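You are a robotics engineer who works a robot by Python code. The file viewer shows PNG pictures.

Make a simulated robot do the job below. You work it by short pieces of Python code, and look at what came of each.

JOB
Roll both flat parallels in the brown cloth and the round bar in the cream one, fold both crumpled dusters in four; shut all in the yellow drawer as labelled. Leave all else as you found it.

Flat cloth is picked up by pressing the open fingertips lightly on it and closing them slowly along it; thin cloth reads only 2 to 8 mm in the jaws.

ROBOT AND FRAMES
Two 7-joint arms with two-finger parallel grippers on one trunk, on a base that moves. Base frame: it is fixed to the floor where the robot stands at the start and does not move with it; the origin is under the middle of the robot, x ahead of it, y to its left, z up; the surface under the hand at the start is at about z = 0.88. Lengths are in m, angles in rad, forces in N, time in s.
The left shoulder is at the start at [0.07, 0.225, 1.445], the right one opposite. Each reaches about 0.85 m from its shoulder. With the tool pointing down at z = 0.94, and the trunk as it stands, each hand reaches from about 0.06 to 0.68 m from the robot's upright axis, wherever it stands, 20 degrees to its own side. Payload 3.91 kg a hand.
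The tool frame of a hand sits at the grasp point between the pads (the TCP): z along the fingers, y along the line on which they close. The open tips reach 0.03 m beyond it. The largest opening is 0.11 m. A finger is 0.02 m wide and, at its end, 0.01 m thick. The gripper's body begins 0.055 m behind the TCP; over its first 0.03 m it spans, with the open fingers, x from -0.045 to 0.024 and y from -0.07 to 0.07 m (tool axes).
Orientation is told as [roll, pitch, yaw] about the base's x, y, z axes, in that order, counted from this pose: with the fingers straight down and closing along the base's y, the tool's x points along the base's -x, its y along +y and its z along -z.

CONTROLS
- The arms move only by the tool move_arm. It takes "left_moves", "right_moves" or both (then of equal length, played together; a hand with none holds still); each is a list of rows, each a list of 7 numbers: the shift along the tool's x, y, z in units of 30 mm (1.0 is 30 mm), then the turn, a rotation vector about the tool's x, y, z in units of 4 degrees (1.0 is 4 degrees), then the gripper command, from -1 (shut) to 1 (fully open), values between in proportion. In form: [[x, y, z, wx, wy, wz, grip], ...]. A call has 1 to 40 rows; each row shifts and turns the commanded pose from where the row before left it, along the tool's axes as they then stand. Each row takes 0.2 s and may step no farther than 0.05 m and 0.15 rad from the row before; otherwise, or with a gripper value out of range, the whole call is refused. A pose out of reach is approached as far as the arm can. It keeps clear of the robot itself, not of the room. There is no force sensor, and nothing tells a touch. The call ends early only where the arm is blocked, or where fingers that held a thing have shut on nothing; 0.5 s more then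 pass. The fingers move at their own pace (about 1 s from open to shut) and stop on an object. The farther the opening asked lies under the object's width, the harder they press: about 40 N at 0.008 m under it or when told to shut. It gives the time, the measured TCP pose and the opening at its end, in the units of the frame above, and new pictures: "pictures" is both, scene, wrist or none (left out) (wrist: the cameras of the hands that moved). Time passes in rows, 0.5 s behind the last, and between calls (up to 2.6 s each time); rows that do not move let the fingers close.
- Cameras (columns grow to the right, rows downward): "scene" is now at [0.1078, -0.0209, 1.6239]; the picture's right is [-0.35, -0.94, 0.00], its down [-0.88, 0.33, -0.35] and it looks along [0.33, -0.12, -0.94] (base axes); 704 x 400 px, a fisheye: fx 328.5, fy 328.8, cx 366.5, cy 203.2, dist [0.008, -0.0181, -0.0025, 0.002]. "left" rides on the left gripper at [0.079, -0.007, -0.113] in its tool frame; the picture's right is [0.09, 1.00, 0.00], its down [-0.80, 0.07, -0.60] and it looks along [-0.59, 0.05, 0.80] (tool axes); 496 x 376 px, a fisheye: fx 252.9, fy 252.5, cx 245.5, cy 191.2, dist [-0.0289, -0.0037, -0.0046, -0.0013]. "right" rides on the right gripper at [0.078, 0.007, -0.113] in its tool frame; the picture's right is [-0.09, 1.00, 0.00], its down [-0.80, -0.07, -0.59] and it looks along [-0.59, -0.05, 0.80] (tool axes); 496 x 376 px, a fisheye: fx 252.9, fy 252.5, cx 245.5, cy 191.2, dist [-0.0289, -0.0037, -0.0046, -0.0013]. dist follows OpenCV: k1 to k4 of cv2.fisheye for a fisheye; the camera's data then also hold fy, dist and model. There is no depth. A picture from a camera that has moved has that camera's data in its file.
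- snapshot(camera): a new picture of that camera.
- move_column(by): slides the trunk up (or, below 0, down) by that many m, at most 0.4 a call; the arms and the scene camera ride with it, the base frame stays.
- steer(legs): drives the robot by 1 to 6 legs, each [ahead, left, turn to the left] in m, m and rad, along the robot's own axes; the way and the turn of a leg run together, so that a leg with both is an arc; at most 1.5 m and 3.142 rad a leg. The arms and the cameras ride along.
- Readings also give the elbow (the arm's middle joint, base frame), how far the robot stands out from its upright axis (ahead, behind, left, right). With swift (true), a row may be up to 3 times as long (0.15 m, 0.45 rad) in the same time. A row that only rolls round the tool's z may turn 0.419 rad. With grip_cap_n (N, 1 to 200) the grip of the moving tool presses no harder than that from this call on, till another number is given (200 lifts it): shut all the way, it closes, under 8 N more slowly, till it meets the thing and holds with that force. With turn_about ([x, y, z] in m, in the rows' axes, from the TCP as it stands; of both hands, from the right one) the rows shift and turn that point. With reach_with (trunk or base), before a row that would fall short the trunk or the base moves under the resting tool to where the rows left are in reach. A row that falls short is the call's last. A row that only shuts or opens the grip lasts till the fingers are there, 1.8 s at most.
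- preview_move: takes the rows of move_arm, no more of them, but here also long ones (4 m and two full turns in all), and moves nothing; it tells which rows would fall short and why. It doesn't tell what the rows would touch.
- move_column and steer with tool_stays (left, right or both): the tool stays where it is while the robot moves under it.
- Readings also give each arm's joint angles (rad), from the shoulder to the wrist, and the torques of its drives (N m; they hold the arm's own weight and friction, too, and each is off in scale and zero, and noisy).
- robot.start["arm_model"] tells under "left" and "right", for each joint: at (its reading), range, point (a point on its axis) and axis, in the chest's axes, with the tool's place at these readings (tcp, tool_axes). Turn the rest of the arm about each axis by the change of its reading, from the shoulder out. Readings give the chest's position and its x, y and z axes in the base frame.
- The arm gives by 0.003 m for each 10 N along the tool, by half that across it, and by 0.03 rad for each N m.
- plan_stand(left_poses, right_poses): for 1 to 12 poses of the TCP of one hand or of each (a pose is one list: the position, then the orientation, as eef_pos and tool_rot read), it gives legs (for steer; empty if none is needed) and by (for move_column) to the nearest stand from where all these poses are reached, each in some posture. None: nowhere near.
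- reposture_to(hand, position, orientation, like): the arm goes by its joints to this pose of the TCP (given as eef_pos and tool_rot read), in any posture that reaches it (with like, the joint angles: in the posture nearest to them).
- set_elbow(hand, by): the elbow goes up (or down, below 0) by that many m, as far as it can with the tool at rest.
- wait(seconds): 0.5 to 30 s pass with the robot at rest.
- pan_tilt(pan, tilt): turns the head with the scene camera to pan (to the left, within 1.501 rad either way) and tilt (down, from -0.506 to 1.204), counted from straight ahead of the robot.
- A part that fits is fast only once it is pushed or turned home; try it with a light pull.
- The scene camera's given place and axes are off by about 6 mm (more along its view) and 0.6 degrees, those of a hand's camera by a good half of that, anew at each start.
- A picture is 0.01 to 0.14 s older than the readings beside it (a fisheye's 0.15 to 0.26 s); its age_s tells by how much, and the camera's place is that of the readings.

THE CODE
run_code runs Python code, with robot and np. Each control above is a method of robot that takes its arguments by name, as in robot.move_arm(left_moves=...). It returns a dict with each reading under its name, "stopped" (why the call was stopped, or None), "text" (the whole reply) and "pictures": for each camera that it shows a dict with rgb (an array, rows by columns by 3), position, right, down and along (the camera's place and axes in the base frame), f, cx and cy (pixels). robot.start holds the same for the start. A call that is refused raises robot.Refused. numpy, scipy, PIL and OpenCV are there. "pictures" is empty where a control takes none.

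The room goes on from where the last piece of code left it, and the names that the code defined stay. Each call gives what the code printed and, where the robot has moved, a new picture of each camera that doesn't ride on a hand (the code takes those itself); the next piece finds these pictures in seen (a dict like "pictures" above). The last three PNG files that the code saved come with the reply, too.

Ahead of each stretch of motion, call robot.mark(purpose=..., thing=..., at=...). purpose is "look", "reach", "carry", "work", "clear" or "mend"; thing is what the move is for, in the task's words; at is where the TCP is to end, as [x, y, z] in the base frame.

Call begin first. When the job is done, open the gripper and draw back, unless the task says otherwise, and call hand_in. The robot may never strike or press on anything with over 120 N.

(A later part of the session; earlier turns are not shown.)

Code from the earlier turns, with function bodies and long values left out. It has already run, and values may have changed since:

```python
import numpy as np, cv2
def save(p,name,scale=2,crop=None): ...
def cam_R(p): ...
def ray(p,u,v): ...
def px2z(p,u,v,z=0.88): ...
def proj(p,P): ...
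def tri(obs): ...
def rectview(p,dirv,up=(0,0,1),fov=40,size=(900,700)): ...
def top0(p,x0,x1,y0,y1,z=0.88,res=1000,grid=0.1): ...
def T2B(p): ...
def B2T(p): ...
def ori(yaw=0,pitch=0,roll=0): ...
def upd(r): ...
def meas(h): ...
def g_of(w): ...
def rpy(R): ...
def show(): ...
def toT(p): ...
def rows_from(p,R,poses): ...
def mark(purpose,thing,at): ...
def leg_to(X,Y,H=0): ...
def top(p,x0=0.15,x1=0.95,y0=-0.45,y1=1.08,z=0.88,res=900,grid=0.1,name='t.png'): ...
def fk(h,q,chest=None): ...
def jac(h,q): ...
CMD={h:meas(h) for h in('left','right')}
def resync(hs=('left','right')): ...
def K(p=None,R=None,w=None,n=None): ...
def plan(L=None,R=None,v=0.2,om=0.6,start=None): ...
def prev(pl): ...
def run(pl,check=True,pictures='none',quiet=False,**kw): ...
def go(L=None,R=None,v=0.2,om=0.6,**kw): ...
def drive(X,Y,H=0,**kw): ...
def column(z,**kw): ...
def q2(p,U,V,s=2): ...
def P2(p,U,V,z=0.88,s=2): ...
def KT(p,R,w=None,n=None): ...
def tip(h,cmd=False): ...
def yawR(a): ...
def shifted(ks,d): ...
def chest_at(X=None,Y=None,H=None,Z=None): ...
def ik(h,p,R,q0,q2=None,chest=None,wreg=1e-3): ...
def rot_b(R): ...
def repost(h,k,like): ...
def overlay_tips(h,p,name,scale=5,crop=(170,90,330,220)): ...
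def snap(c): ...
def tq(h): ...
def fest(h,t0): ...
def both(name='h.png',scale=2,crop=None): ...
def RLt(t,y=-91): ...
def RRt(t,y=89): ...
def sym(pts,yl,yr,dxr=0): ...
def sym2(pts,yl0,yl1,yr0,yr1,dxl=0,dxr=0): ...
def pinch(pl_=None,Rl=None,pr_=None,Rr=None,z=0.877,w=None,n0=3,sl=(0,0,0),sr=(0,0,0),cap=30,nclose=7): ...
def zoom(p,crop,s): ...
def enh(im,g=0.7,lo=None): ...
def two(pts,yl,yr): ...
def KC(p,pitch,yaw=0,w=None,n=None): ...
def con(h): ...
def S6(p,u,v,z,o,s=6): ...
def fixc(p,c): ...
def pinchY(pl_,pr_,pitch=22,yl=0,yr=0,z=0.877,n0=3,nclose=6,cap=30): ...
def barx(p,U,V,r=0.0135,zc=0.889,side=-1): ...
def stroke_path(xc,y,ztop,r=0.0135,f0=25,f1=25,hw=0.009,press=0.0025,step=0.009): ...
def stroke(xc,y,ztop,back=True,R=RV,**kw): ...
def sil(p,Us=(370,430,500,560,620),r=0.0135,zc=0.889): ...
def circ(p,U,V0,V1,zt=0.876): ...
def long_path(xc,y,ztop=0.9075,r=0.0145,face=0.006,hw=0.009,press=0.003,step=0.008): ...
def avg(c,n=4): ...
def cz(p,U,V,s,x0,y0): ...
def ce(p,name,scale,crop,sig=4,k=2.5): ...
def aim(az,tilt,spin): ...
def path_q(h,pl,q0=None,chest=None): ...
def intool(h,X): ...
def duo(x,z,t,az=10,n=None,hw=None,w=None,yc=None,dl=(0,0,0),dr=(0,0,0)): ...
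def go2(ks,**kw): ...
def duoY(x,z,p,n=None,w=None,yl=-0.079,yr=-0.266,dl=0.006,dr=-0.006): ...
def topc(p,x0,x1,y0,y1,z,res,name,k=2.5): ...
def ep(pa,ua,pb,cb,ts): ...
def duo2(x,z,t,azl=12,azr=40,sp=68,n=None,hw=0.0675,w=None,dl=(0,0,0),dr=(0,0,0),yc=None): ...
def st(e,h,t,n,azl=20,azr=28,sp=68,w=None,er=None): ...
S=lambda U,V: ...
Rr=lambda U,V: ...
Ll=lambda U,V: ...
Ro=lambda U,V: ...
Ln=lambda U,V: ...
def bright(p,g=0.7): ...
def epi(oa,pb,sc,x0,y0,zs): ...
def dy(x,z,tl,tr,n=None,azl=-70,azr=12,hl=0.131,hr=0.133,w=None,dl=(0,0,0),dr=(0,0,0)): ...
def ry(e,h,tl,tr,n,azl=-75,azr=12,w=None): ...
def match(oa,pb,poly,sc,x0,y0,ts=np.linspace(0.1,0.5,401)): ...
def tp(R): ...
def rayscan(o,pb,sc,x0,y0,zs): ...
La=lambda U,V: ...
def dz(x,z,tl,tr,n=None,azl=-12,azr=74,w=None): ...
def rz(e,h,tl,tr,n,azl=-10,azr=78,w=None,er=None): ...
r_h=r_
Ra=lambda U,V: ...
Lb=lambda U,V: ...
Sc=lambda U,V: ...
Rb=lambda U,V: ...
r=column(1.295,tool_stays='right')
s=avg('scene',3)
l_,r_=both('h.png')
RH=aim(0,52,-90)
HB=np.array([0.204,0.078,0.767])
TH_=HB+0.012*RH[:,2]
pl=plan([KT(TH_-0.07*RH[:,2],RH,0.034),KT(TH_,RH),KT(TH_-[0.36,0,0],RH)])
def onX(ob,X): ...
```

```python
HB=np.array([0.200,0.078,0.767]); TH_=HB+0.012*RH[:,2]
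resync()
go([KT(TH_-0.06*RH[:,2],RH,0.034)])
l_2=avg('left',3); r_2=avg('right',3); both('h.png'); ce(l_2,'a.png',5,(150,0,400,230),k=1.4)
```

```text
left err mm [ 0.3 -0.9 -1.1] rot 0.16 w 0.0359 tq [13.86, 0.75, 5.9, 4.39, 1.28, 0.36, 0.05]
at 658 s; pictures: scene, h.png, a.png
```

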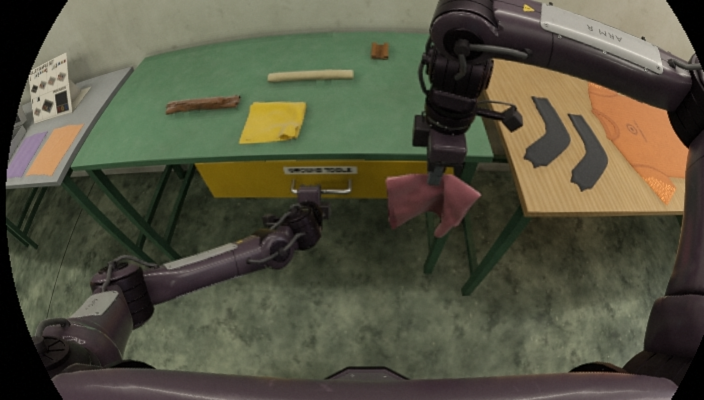

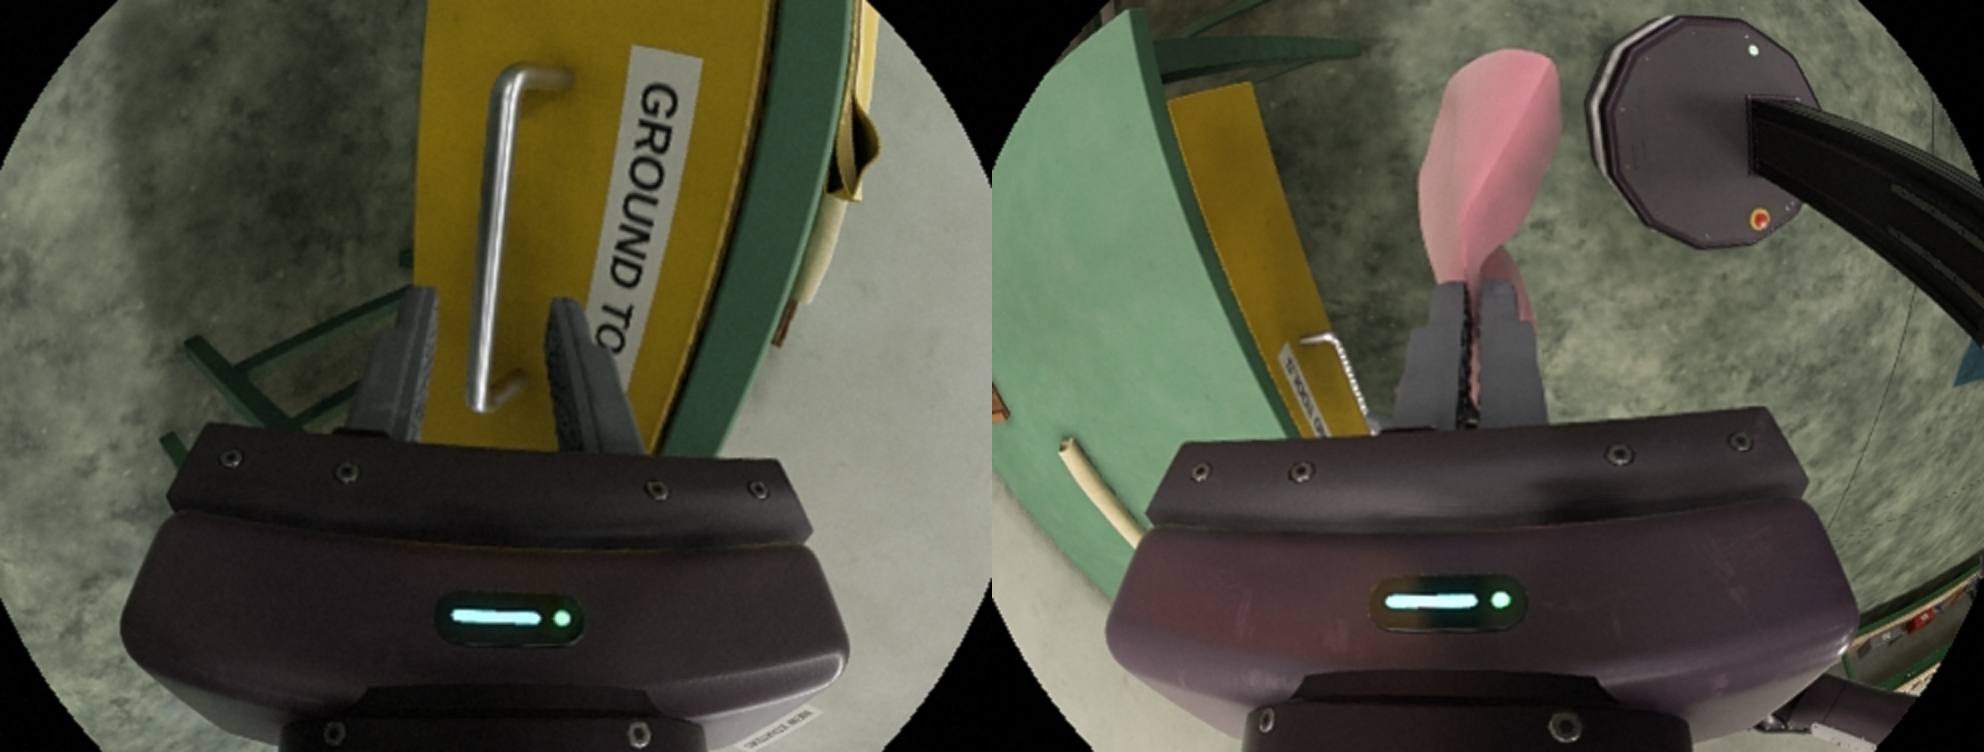

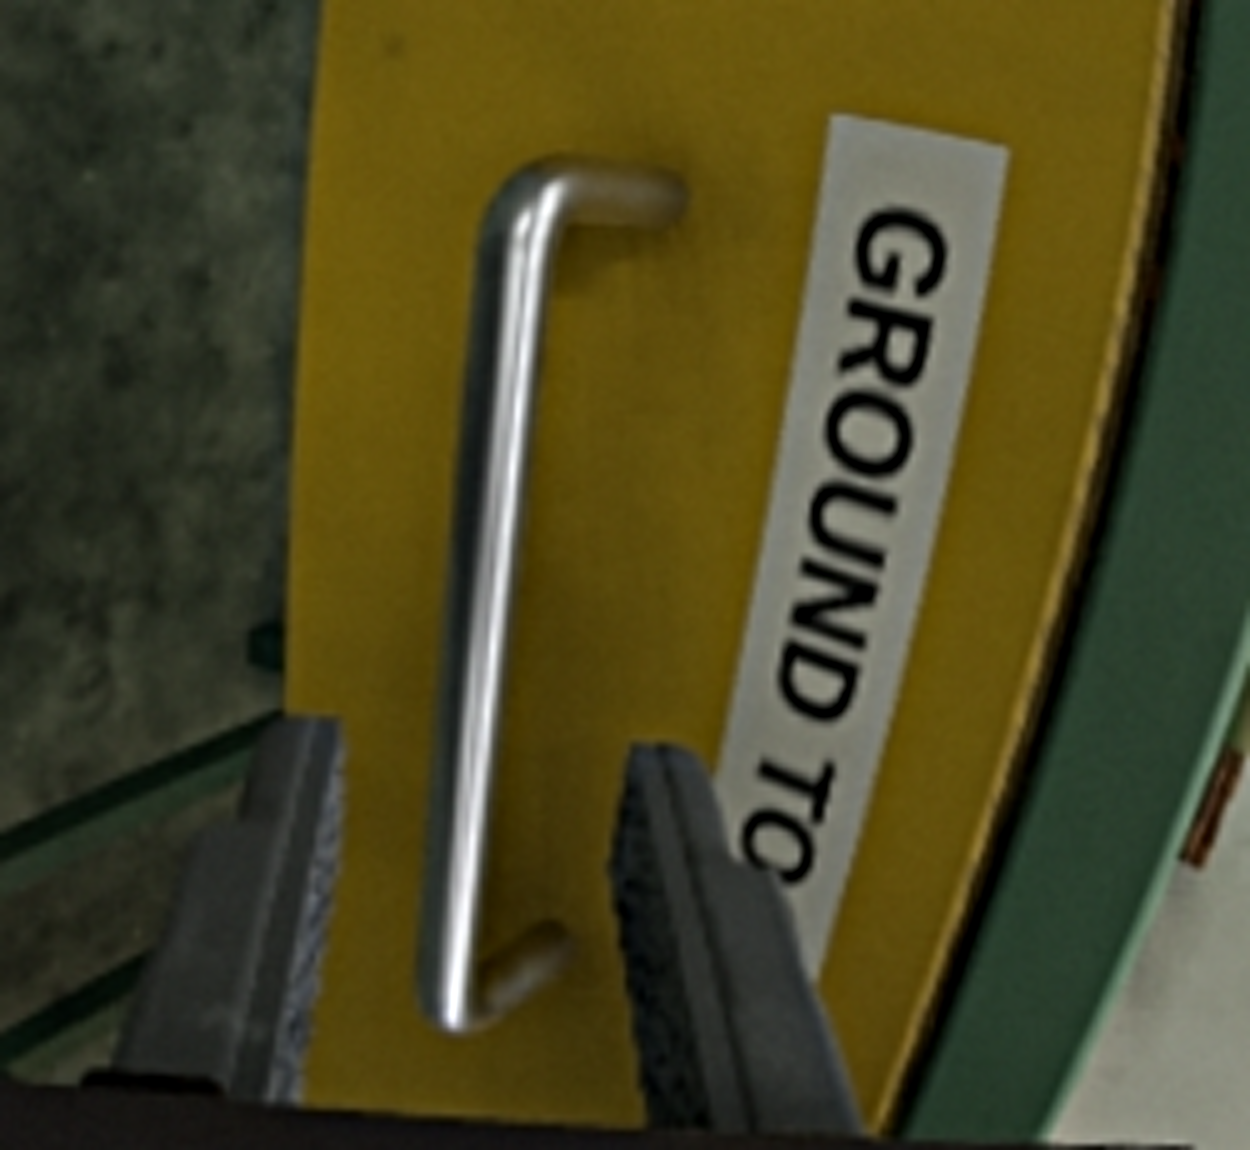

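```python
La=lambda U,V: cz(l_2,U,V,5,150,0)
print('R corner',tri([La(450,1015),q2(l_,625,157),q2(r_,1331-992,338)]))
print('R foot',tri([La(560,940),q2(l_,646,148),q2(r_,1303-992,341)]))
print('L foot',tri([La(678,198),Lb(372,262),Ra(1145,222)]))
print('label corner',tri([La(820,1000),q2(l_,676,178)])[0])
# bar as a line along Y: intersect the planes of two views
def barline(views):
    A=[];b=[]
    for p,pts in views:
        o=np.array(p['position'])
        for u,v in pts:
            d=ray(p,u,v); n=np.cross(d,[0,1,0]); n/=np.linalg.norm(n); A.append([n[0],n[2]]); b.append(n@o)
    x=np.linalg.lstsq(np.array(A),np.array(b),rcond=None); return x[0],np.round(np.array(A)@x[0]-b,4)
print(barline([(l_2,[La(500,400)[1:],La(470,750)[1:]]),(l_,[q2(l_,622,60)[1:],q2(l_,624,130)[1:]]),(r_h,[Ra(650,160)[1:],Ra(400,262)[1:]]),(r_,[q2(r_,1358-992,395)[1:]])]))
```

```text
R corner (array([0.19900345, 0.00187282, 0.76731835]), [array([0.3, 1.8]), array([-0.2, -1.3]), array([-0.1, -0.2])])
R foot (array([ 0.23323421, -0.00011283,  0.76781618]), [array([-1.2,  3.7]), array([-0.5, -2.2]), array([-0.7,  0.4])])
L foot (array([0.24261133, 0.15650697, 0.76666135]), [array([ 0.4, -1.8]), array([0.3, 0.2]), array([-1.1, -0.1])])
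label corner [ 0.31196676 -0.04990738  0.78613115]
(array([0.20561429, 0.76071287]), array([ 0.0002, -0.0003, -0.0007, -0.0021, -0.0022, -0.0031,  0.0073]))
at 658 s; pictures: none, as the robot has not moved
```

```python
HB=np.array([0.202,0.078,0.765]); TH_=HB+0.013*RH[:,2]
go([KT(TH_,RH,0.026,5),K(w=0.0,n=3),K(n=1)],grip_cap_n=35)
mark('work','yellow drawer: pull it open',(TH_[0]-0.33,0.078,0.78))
go([KT(TH_-[0.012,0,0],RH,n=3)])
l_2=snap('left'); ce(l_2,'a.png',4,(150,0,450,230),k=1.4)
```

```text
left err mm [ 0.6 -0.9 -0.8] rot 0.23 w 0.0117 tq [15.34, -0.57, 4.69, 4.16, 1.42, 0.28, -0.04]
left err mm [ 3.9 -0.9 -0.8] rot 0.43 w 0.0117 tq [12.53, -0.24, 3.58, 4.59, 0.85, -0.1, -0.01]
at 662 s; pictures: scene, a.png
```

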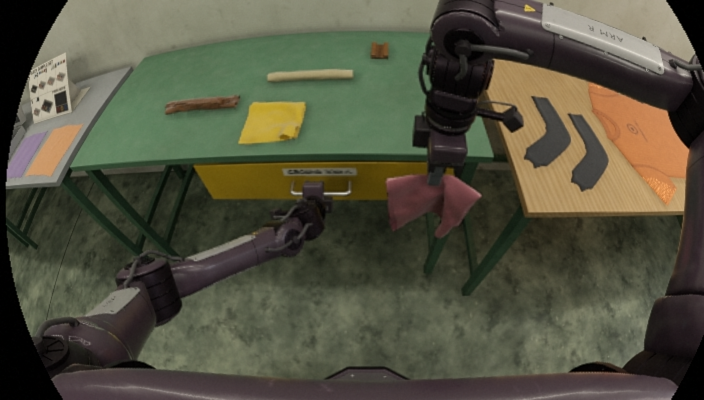

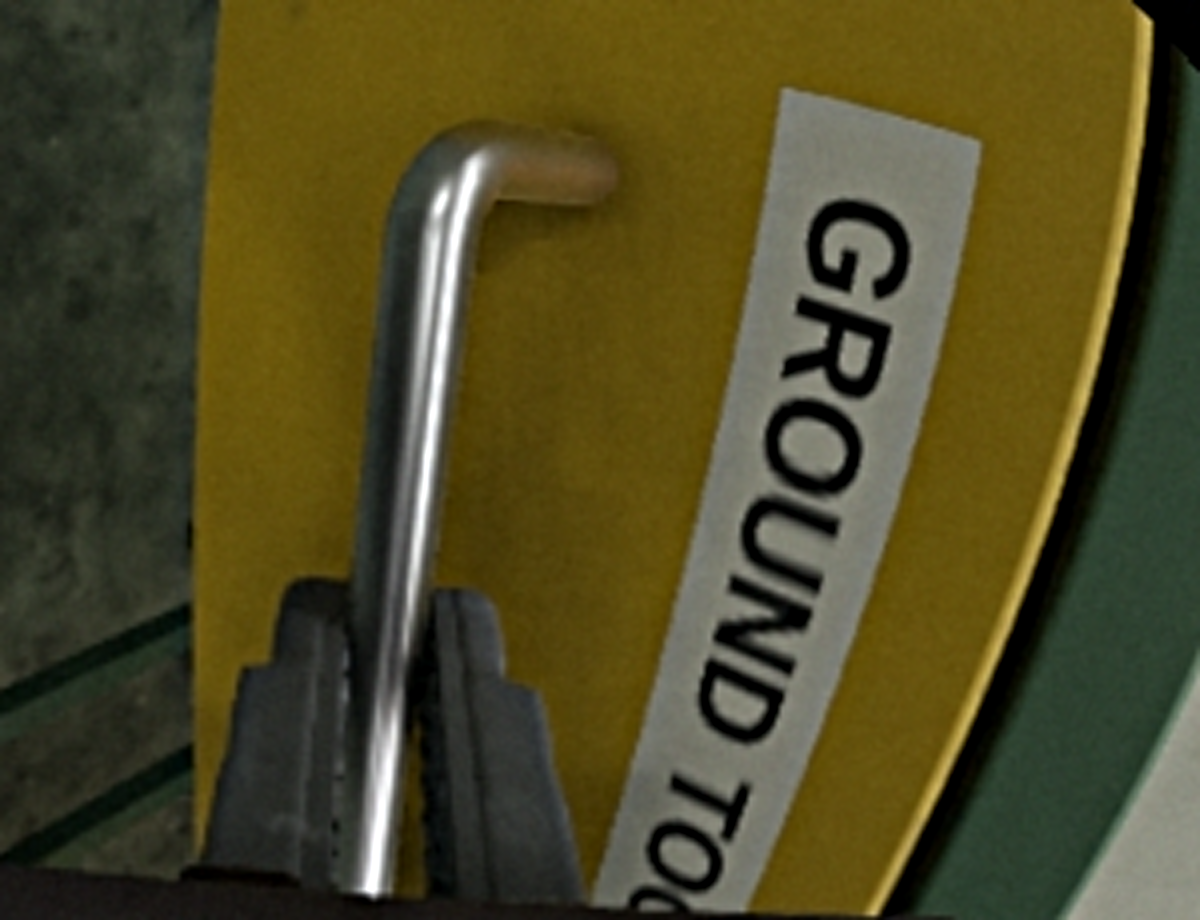

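```python
go([KT(TH_-[0.03,0,0],RH,n=2),KT(TH_-[0.22,0,0],RH,n=9),KT(TH_-[0.245,0,0],RH,n=3)])
s=avg('scene',4); save(s,'s.png',4,(170,130,530,330)); l_,r_=both('h.png'); print(tip('left'))
```

```text
left err mm [ 1.7 -0.4 -0.8] rot 0.48 w 0.0117 tq [5.42, 2.45, 1.41, 6.05, 1.26, 0.08, -0.04]
[-0.03087946  0.0776928   0.75640628]
at 666 s; pictures: scene, s.png, h.png
```

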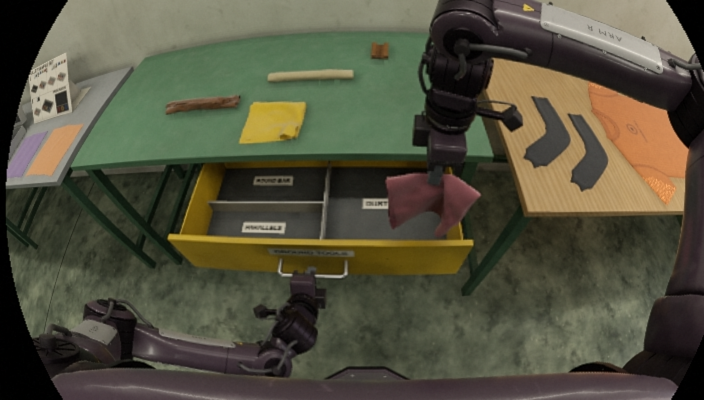

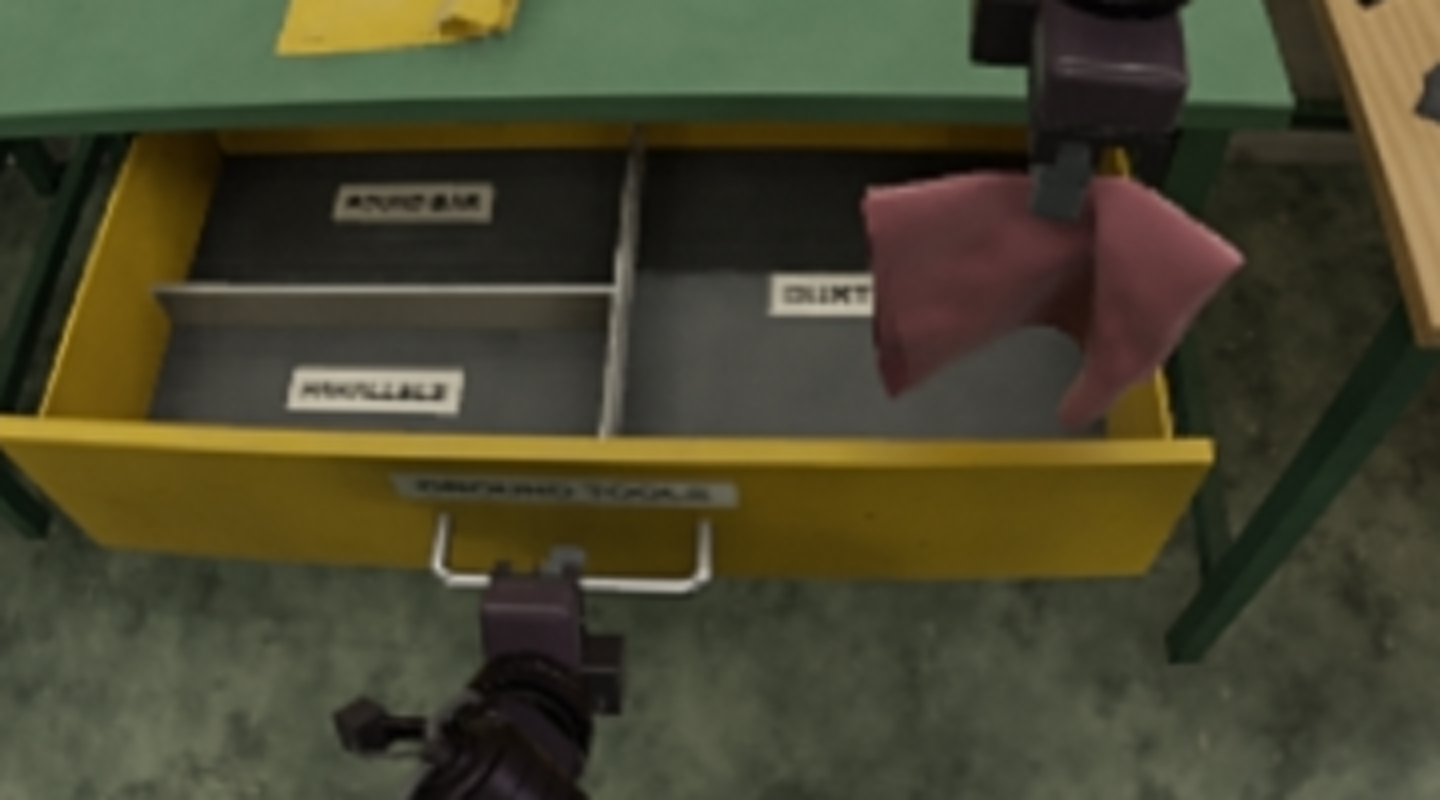

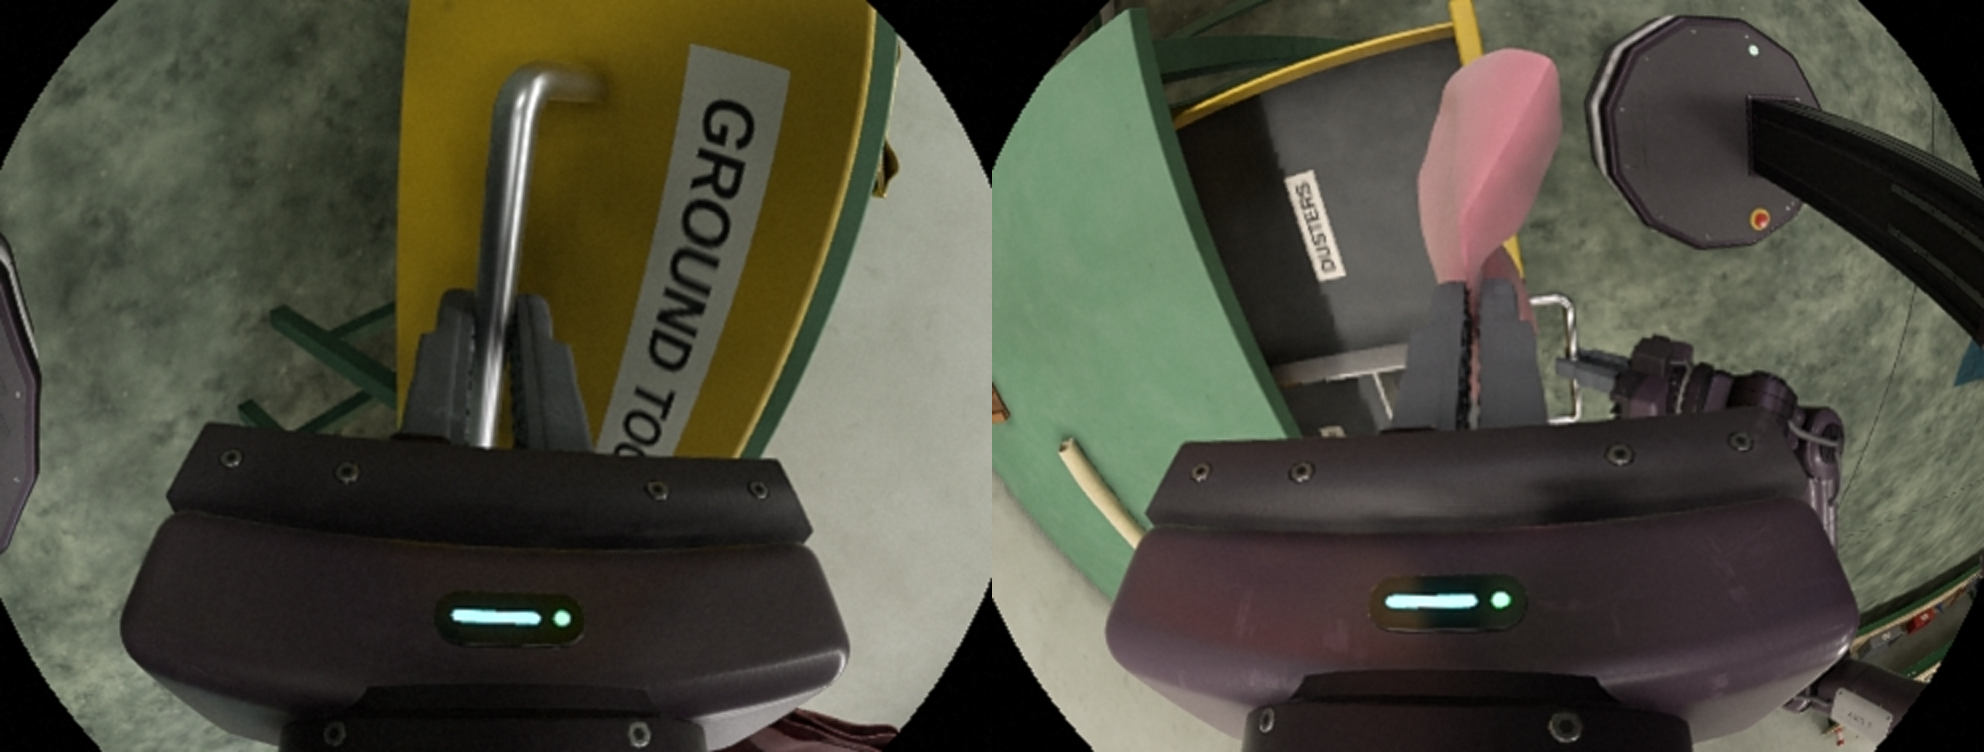

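```python
r_=avg('right',4); s=avg('scene',6); r_o=r_; s_o=s
ce(bright(r_,0.8),'a.png',6,(80,0,260,225),k=1.5); ce(bright(s,0.75),'b.png',8,(165,150,345,280),k=1.8); ce(bright(s,0.75),'c.png',8,(310,150,490,280),k=1.8)
```

```text
at 666 s; pictures: a.png, b.png, c.png
```

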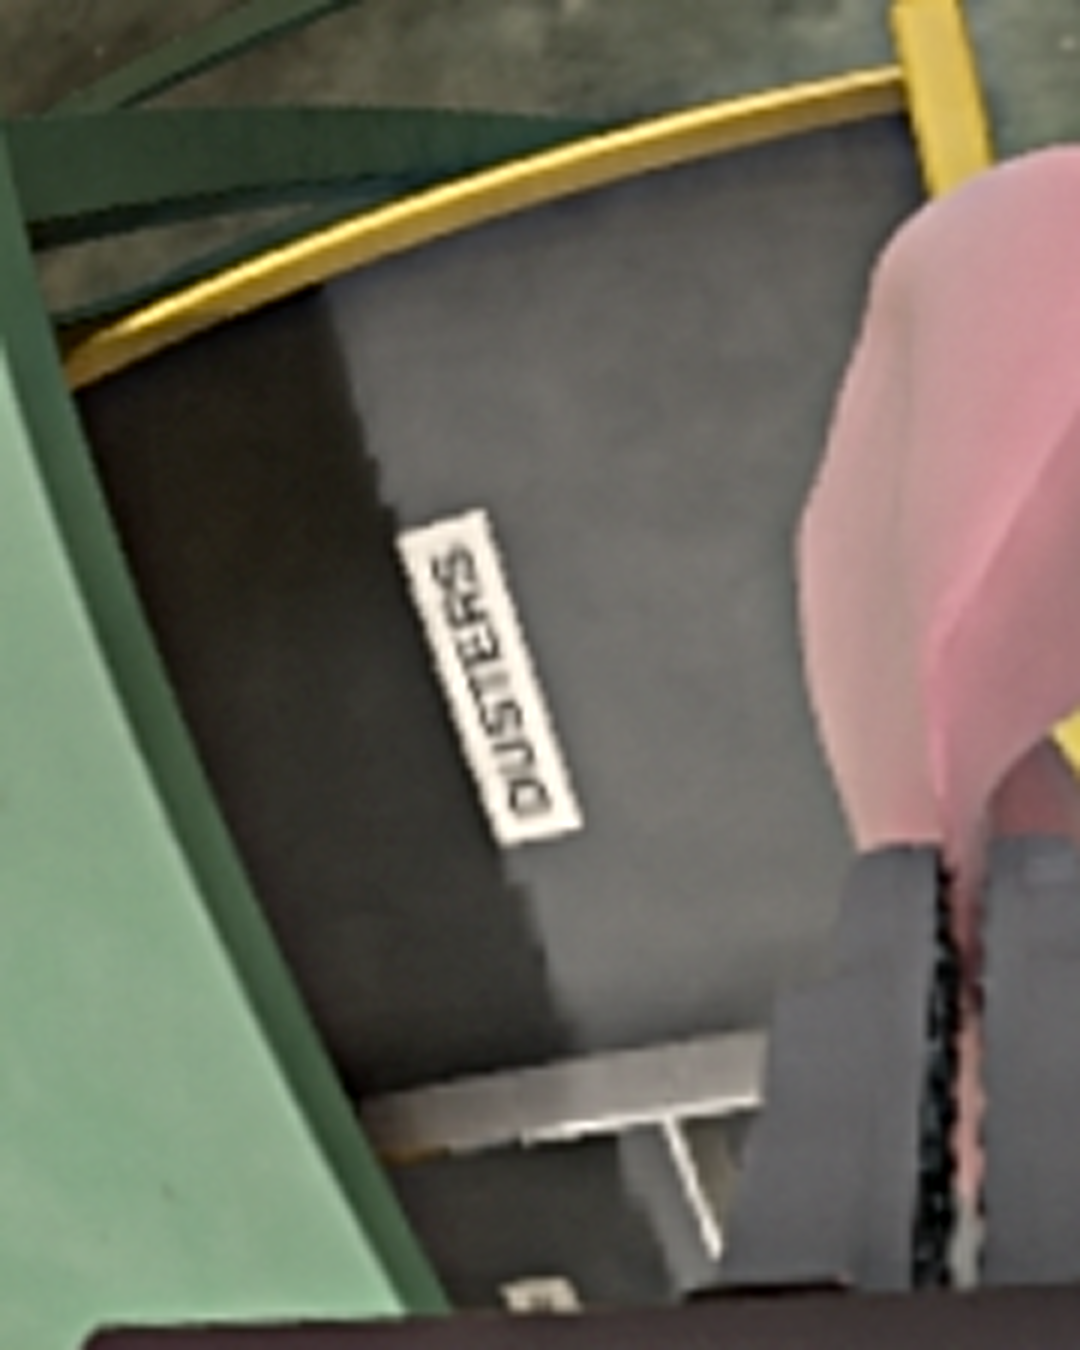

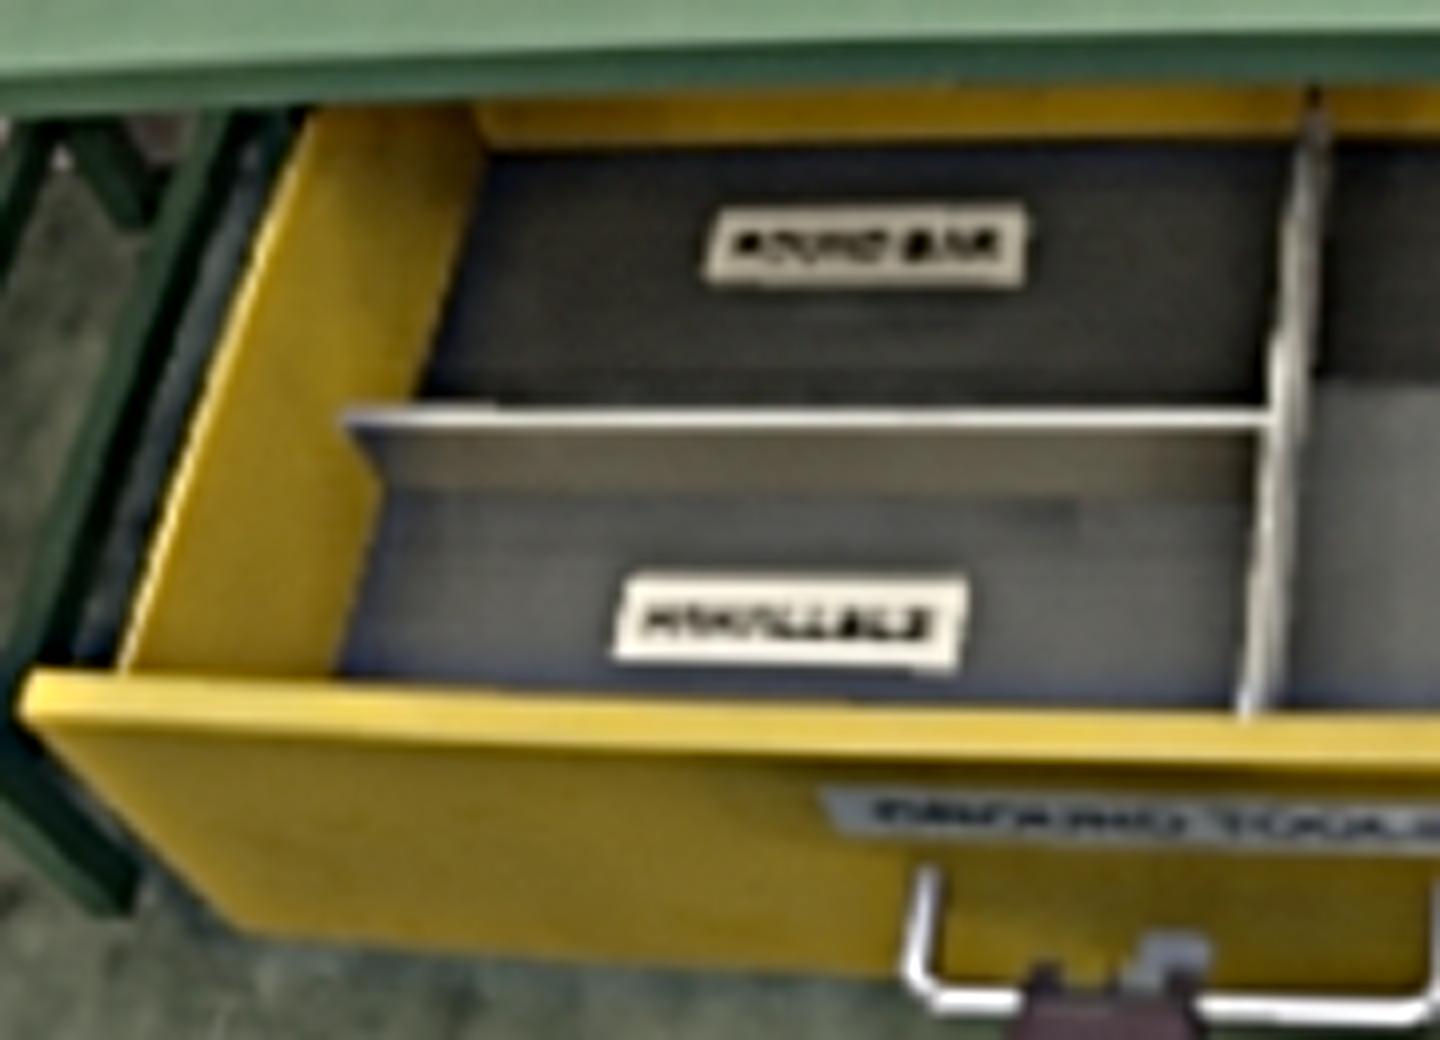

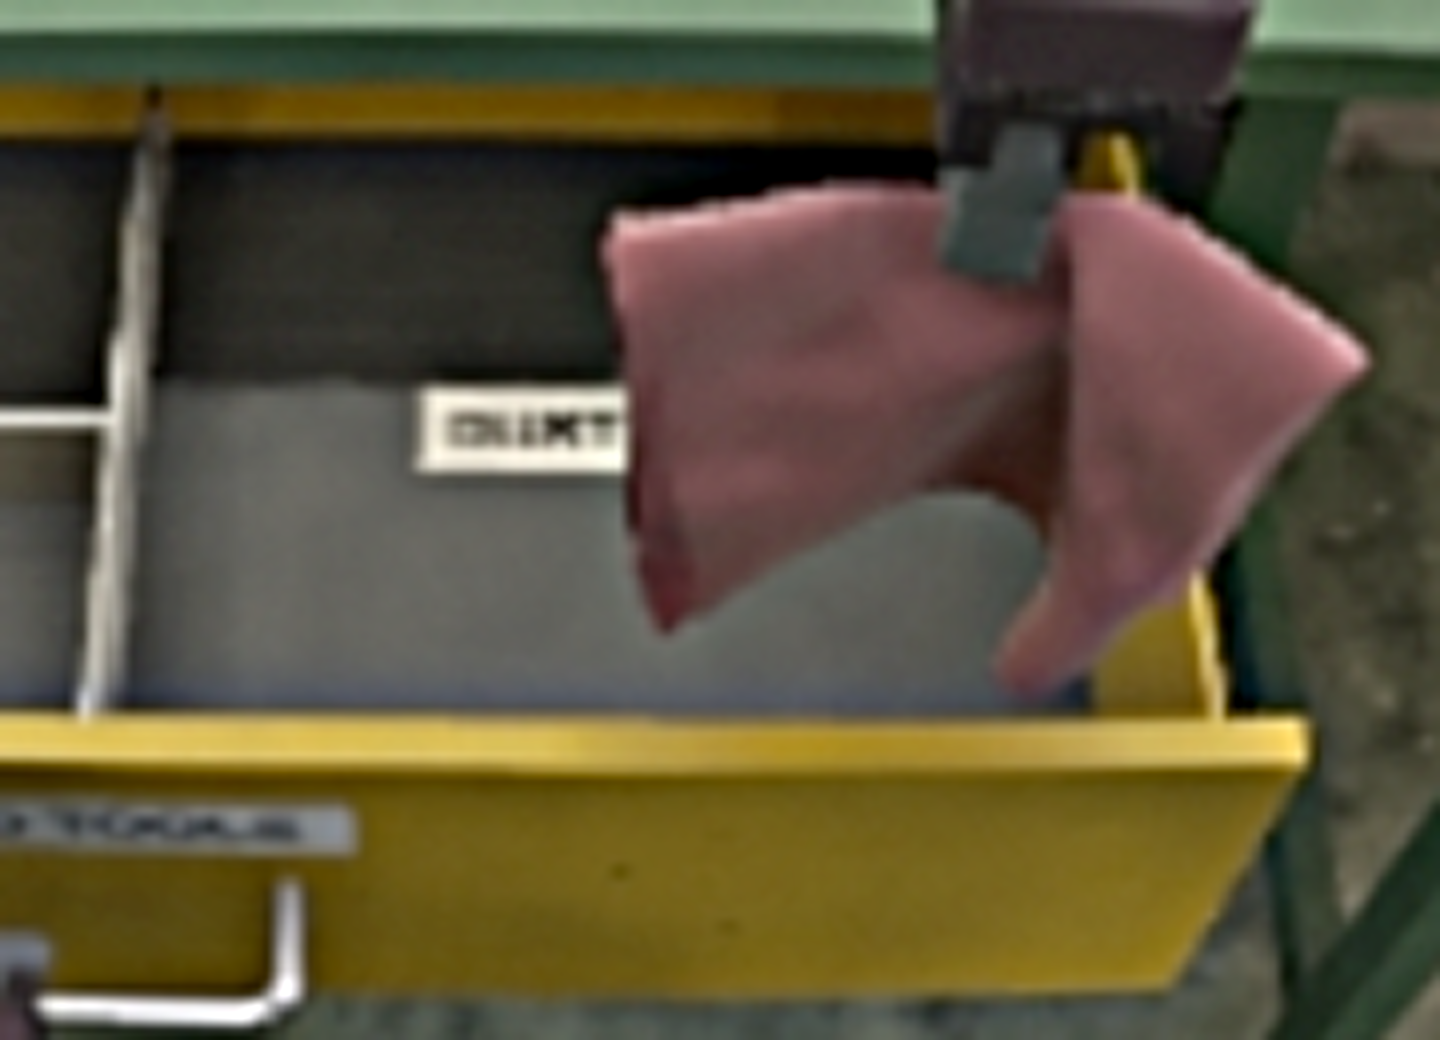

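```python
DOP=0.2437
Ra2=lambda U,V: cz(r_o,U,V,6,80,0); Sb=lambda U,V: cz(s_o,U,V,8,165,150); Sc2=lambda U,V: cz(s_o,U,V,8,310,150)
for nm,X,o in [('Lfoot',[0.240-DOP,0.157,0.766],Sb(928,868)),('Rfoot',[0.240-DOP,-0.001,0.766],Sc2(288,880))]:
    print(nm,proj(s_o,np.array([X]))[0]-o[1:])
print('label far-left',tri([Ra2(505,845),Sc2(420,388)])); print('label near-left',tri([Ra2(582,827),Sc2(417,470)]))
print('T junction',tri([Ra2(668,1120),Sc2(112,418)]))
print('side/front top',tri([Ra2(903,72),Sc2(1218,718)]))
print('front top corner',tri([Ra2(893,5),Sc2(1305,720)]))
s2=dict(s_o); d=proj(s_o,np.array([[0.240-DOP,0.157,0.766],[0.240-DOP,-0.001,0.766]])).mean(0)-(np.array(Sb(928,868)[1:])+np.array(Sc2(288,880)[1:]))/2
s2['cx']=s_o['cx']-d[0]; s2['cy']=s_o['cy']-d[1]; print(d)
Sb=lambda U,V: cz(s2,U,V,8,165,150); Sc2=lambda U,V: cz(s2,U,V,8,310,150)
print('label far-left',tri([Ra2(505,845),Sc2(420,388)])); print('label near-left',tri([Ra2(582,827),Sc2(417,470)]))
print('T junction',tri([Ra2(668,1120),Sc2(112,418)])); print('front top corner',tri([Ra2(893,5),Sc2(1305,720)]))
```

```text
Lfoot [ 1.43991779 -1.17622345]
Rfoot [ 0.45871773 -1.11948627]
label far-left (array([ 0.21831371, -0.0358343 ,  0.69818484]), [array([-0.2,  0.2]), array([0.1, 0.2])])
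label near-left (array([ 0.18712163, -0.03468064,  0.69296386]), [array([ 0.1, -0.1]), array([-0.1, -0.1])])
T junction (array([0.17464123, 0.06929957, 0.74407149]), [array([ 0.1, -0.1]), array([-0.1, -0.1])])
side/front top (array([ 0.00972865, -0.26777588,  0.83907633]), [array([-0.1,  0.2]), array([0.1, 0. ])])
front top corner (array([ 0.00670973, -0.28787849,  0.84591239]), [array([ 0.8, -2.3]), array([-1.5, -0.6])])
[ 0.94931776 -1.14785486]
label far-left (array([ 0.21495075, -0.03912388,  0.70768533]), [array([-0.4,  0.5]), array([0.2, 0.4])])
label near-left (array([ 0.18434402, -0.03791231,  0.70220926]), [array([-0.1,  0.1]), array([0.1, 0.1])])
T junction (array([0.17289236, 0.06543174, 0.75083425]), [array([-0.1,  0.2]), array([0.1, 0.2])])
front top corner (array([ 0.0062628 , -0.28753339,  0.85281002]), [array([ 0.9, -2.7]), array([-1.7, -0.7])])
at 666 s; pictures: none, as the robot has not moved
```

```python
for zf in (0.695,0.705):
    f=lambda o: np.round(px2z(*o,zf),3)
    print(zf,'back-left',f(Sb(487,155)),'back at divider',f(Sb(1300,140)),f(Sc2(175,143)),'div-left foot',f(Sb(385,488)),'div foot right',f(Sb(1255,497)),'left wall',f(Sb(335,675)))
    print('   right wall',f(Ra2(900,115)),f(Ra2(325,285)),f(Ra2(75,393)),'divider foot',f(Ra2(760,1032)),f(Ra2(360,1100)))
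    print('   labels',f(Sb(868,247)),f(Sb(790,620)),f(Ra2(490,678)))
print('div top',np.round(px2z(*Sb(345,415),0.748),3),np.round(px2z(*Sb(1270,418),0.748),3),'left wall top',np.round(px2z(*Sb(122,672),0.84),3),np.round(px2z(*Sb(315,115),0.84),3),'front top left',np.round(px2z(*Sb(35,675),0.848),3))
```

```text
0.695 back-left [0.343 0.423 0.695] back at divider [0.344 0.074 0.695] [0.343 0.06  0.695] div-left foot [0.177 0.423 0.695] div foot right [0.177 0.078 0.695] left wall [0.094 0.423 0.695]
   right wall [ 0.018 -0.264  0.695] [ 0.219 -0.262  0.695] [ 0.331 -0.262  0.695] divider foot [0.143 0.068 0.695] [0.329 0.066 0.695]
   labels [0.291 0.243 0.695] [0.123 0.244 0.695] [ 0.203 -0.102  0.695]
0.705 back-left [0.334 0.417 0.705] back at divider [0.336 0.073 0.705] [0.334 0.059 0.705] div-left foot [0.17  0.417 0.705] div foot right [0.171 0.076 0.705] left wall [0.089 0.417 0.705]
   right wall [ 0.017 -0.264  0.705] [ 0.215 -0.262  0.705] [ 0.324 -0.262  0.705] divider foot [0.141 0.062 0.705] [0.322 0.06  0.705]
   labels [0.284 0.239 0.705] [0.117 0.24  0.705] [ 0.199 -0.104  0.705]
div top [0.175 0.418 0.748] [0.175 0.067 0.748] left wall top [0.015 0.415 0.84 ] [0.242 0.413 0.84 ] front top left [0.009 0.443 0.848]
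at 666 s; pictures: none, as the robot has not moved
```

```python
for dd in (0.263,0.281,0.299,0.316):
    r=go([KT(TH_-[dd,0,0],RH,n=2)])
    e=meas('left')[0][0]-CMD['left'][0][0]
    print(dd,round(e,4))
    if r is None or e>0.0055: break
print(tip('left'))
```

```text
left err mm [ 1.7 -0.4 -0.8] rot 0.4 w 0.0117 tq [5.71, 2.27, 1.68, 5.66, 1.62, 0.1, -0.18]
0.263 0.0017
left err mm [ 1.6 -0.3 -0.8] rot 0.4 w 0.0117 tq [5.18, 1.57, 1.62, 5.76, 1.3, 0.24, 0.0]
0.281 0.0016
left err mm [ 1.2 -0.3 -0.8] rot 0.4 w 0.0117 tq [4.63, 1.98, 1.2, 5.57, 1.19, 0.13, -0.08]
0.299 0.0012
left err mm [ 0.9 -0.3 -0.8] rot 0.4 w 0.0117 tq [4.55, 2.64, 0.69, 5.68, 1.11, 0.08, 0.0]
0.316 0.0009
[-0.10275488  0.07778961  0.7563588 ]
at 670 s; pictures: scene
```

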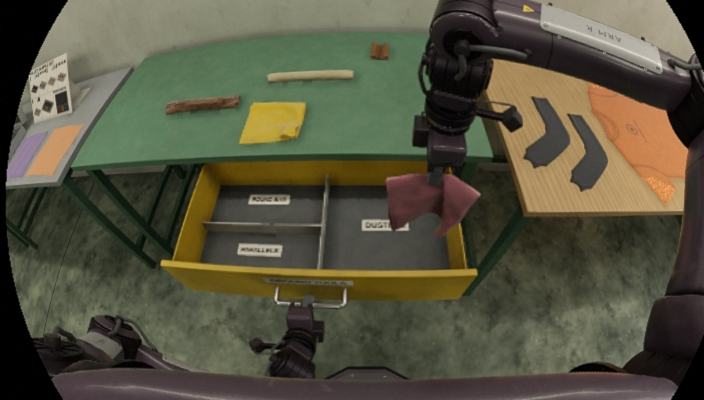

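```python
DOP=0.3155; p0=tip('left',True)
R180=ori(180,0,0)
L=[K(w=0.03,n=3),KT(p0-0.045*RH[:,2],RH,n=3),KT((-0.10,0.11,0.90),aim(-10,42,-90),n=5),KT((-0.02,0.14,0.96),aim(-20,35,-90),0.06,n=5)]
R=[KT((0.025,-0.17,1.055),ori(100),n=3),KT((0.04,-0.18,1.04),ori(122),n=3),KT((0.062,-0.195,0.98),ori(155),n=5),KT((0.075,-0.203,0.875),R180,n=6)]
pl=plan(L,R); print(len(pl['left']),prev(pl))
pl2=plan(None,R+[KT((0.075,-0.19,0.82),R180),KT((0.075,-0.115,0.71),R180)]); print(prev(pl2))
```

```text
17 every row is in reach
every row is in reach
at 672 s; pictures: scene
```

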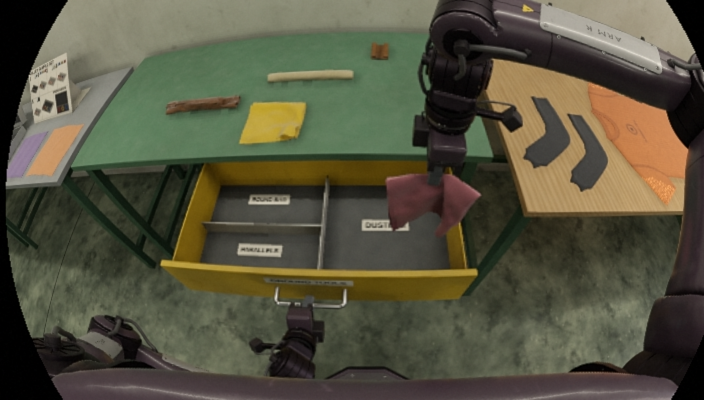

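```python
mark('carry','pink duster: into the DUSTERS bay',(0.075,-0.115,0.74))
R=[KT((0.025,-0.168,1.055),ori(105),n=3),KT((0.04,-0.172,1.045),ori(130),n=3),KT((0.065,-0.183,1.0),ori(172),n=6),KT((0.075,-0.200,0.865),R180,n=6)]
L[2]['n']=6; L[3]['n']=6
go(L,R); show()
s=avg('scene',3); l_=avg('left',2); r_=avg('right',2); both('h.png'); ce(bright(s,0.8),'c.png',8,(340,150,490,290),k=1.6)
```

```text
left err mm [ 1.6 -0.6 -1. ] rot 0.13 w 0.0598 tq [8.91, 5.31, 5.89, 3.02, 1.14, -0.15, 0.0]
right err mm [ 1.4  0.2 -0.5] rot 0.17 w 0.0034 tq [14.69, 0.22, 7.15, -2.74, 0.03, 0.06, -0.19]
left [-0.0346  0.1453  0.9836] rpy [  35.    -0.1 -110.1] w 0.0598 q [0.6, 1.285, -0.93, 2.342, -0.874, -0.654, 0.272] elb [-0.32  0.46  1.22]
right [ 0.0764 -0.1998  0.8945] rpy [  0.1  -0.1 180. ] w 0.0034 q [1.67, 0.393, -2.21, 1.405, -0.99, 0.183, -0.522] elb [-0.1  -0.38  1.31]
t 676.6 robot [-0.454 -0.055] 0.008 chest z 1.294 stopped None
at 678 s; pictures: scene, h.png, c.png
```

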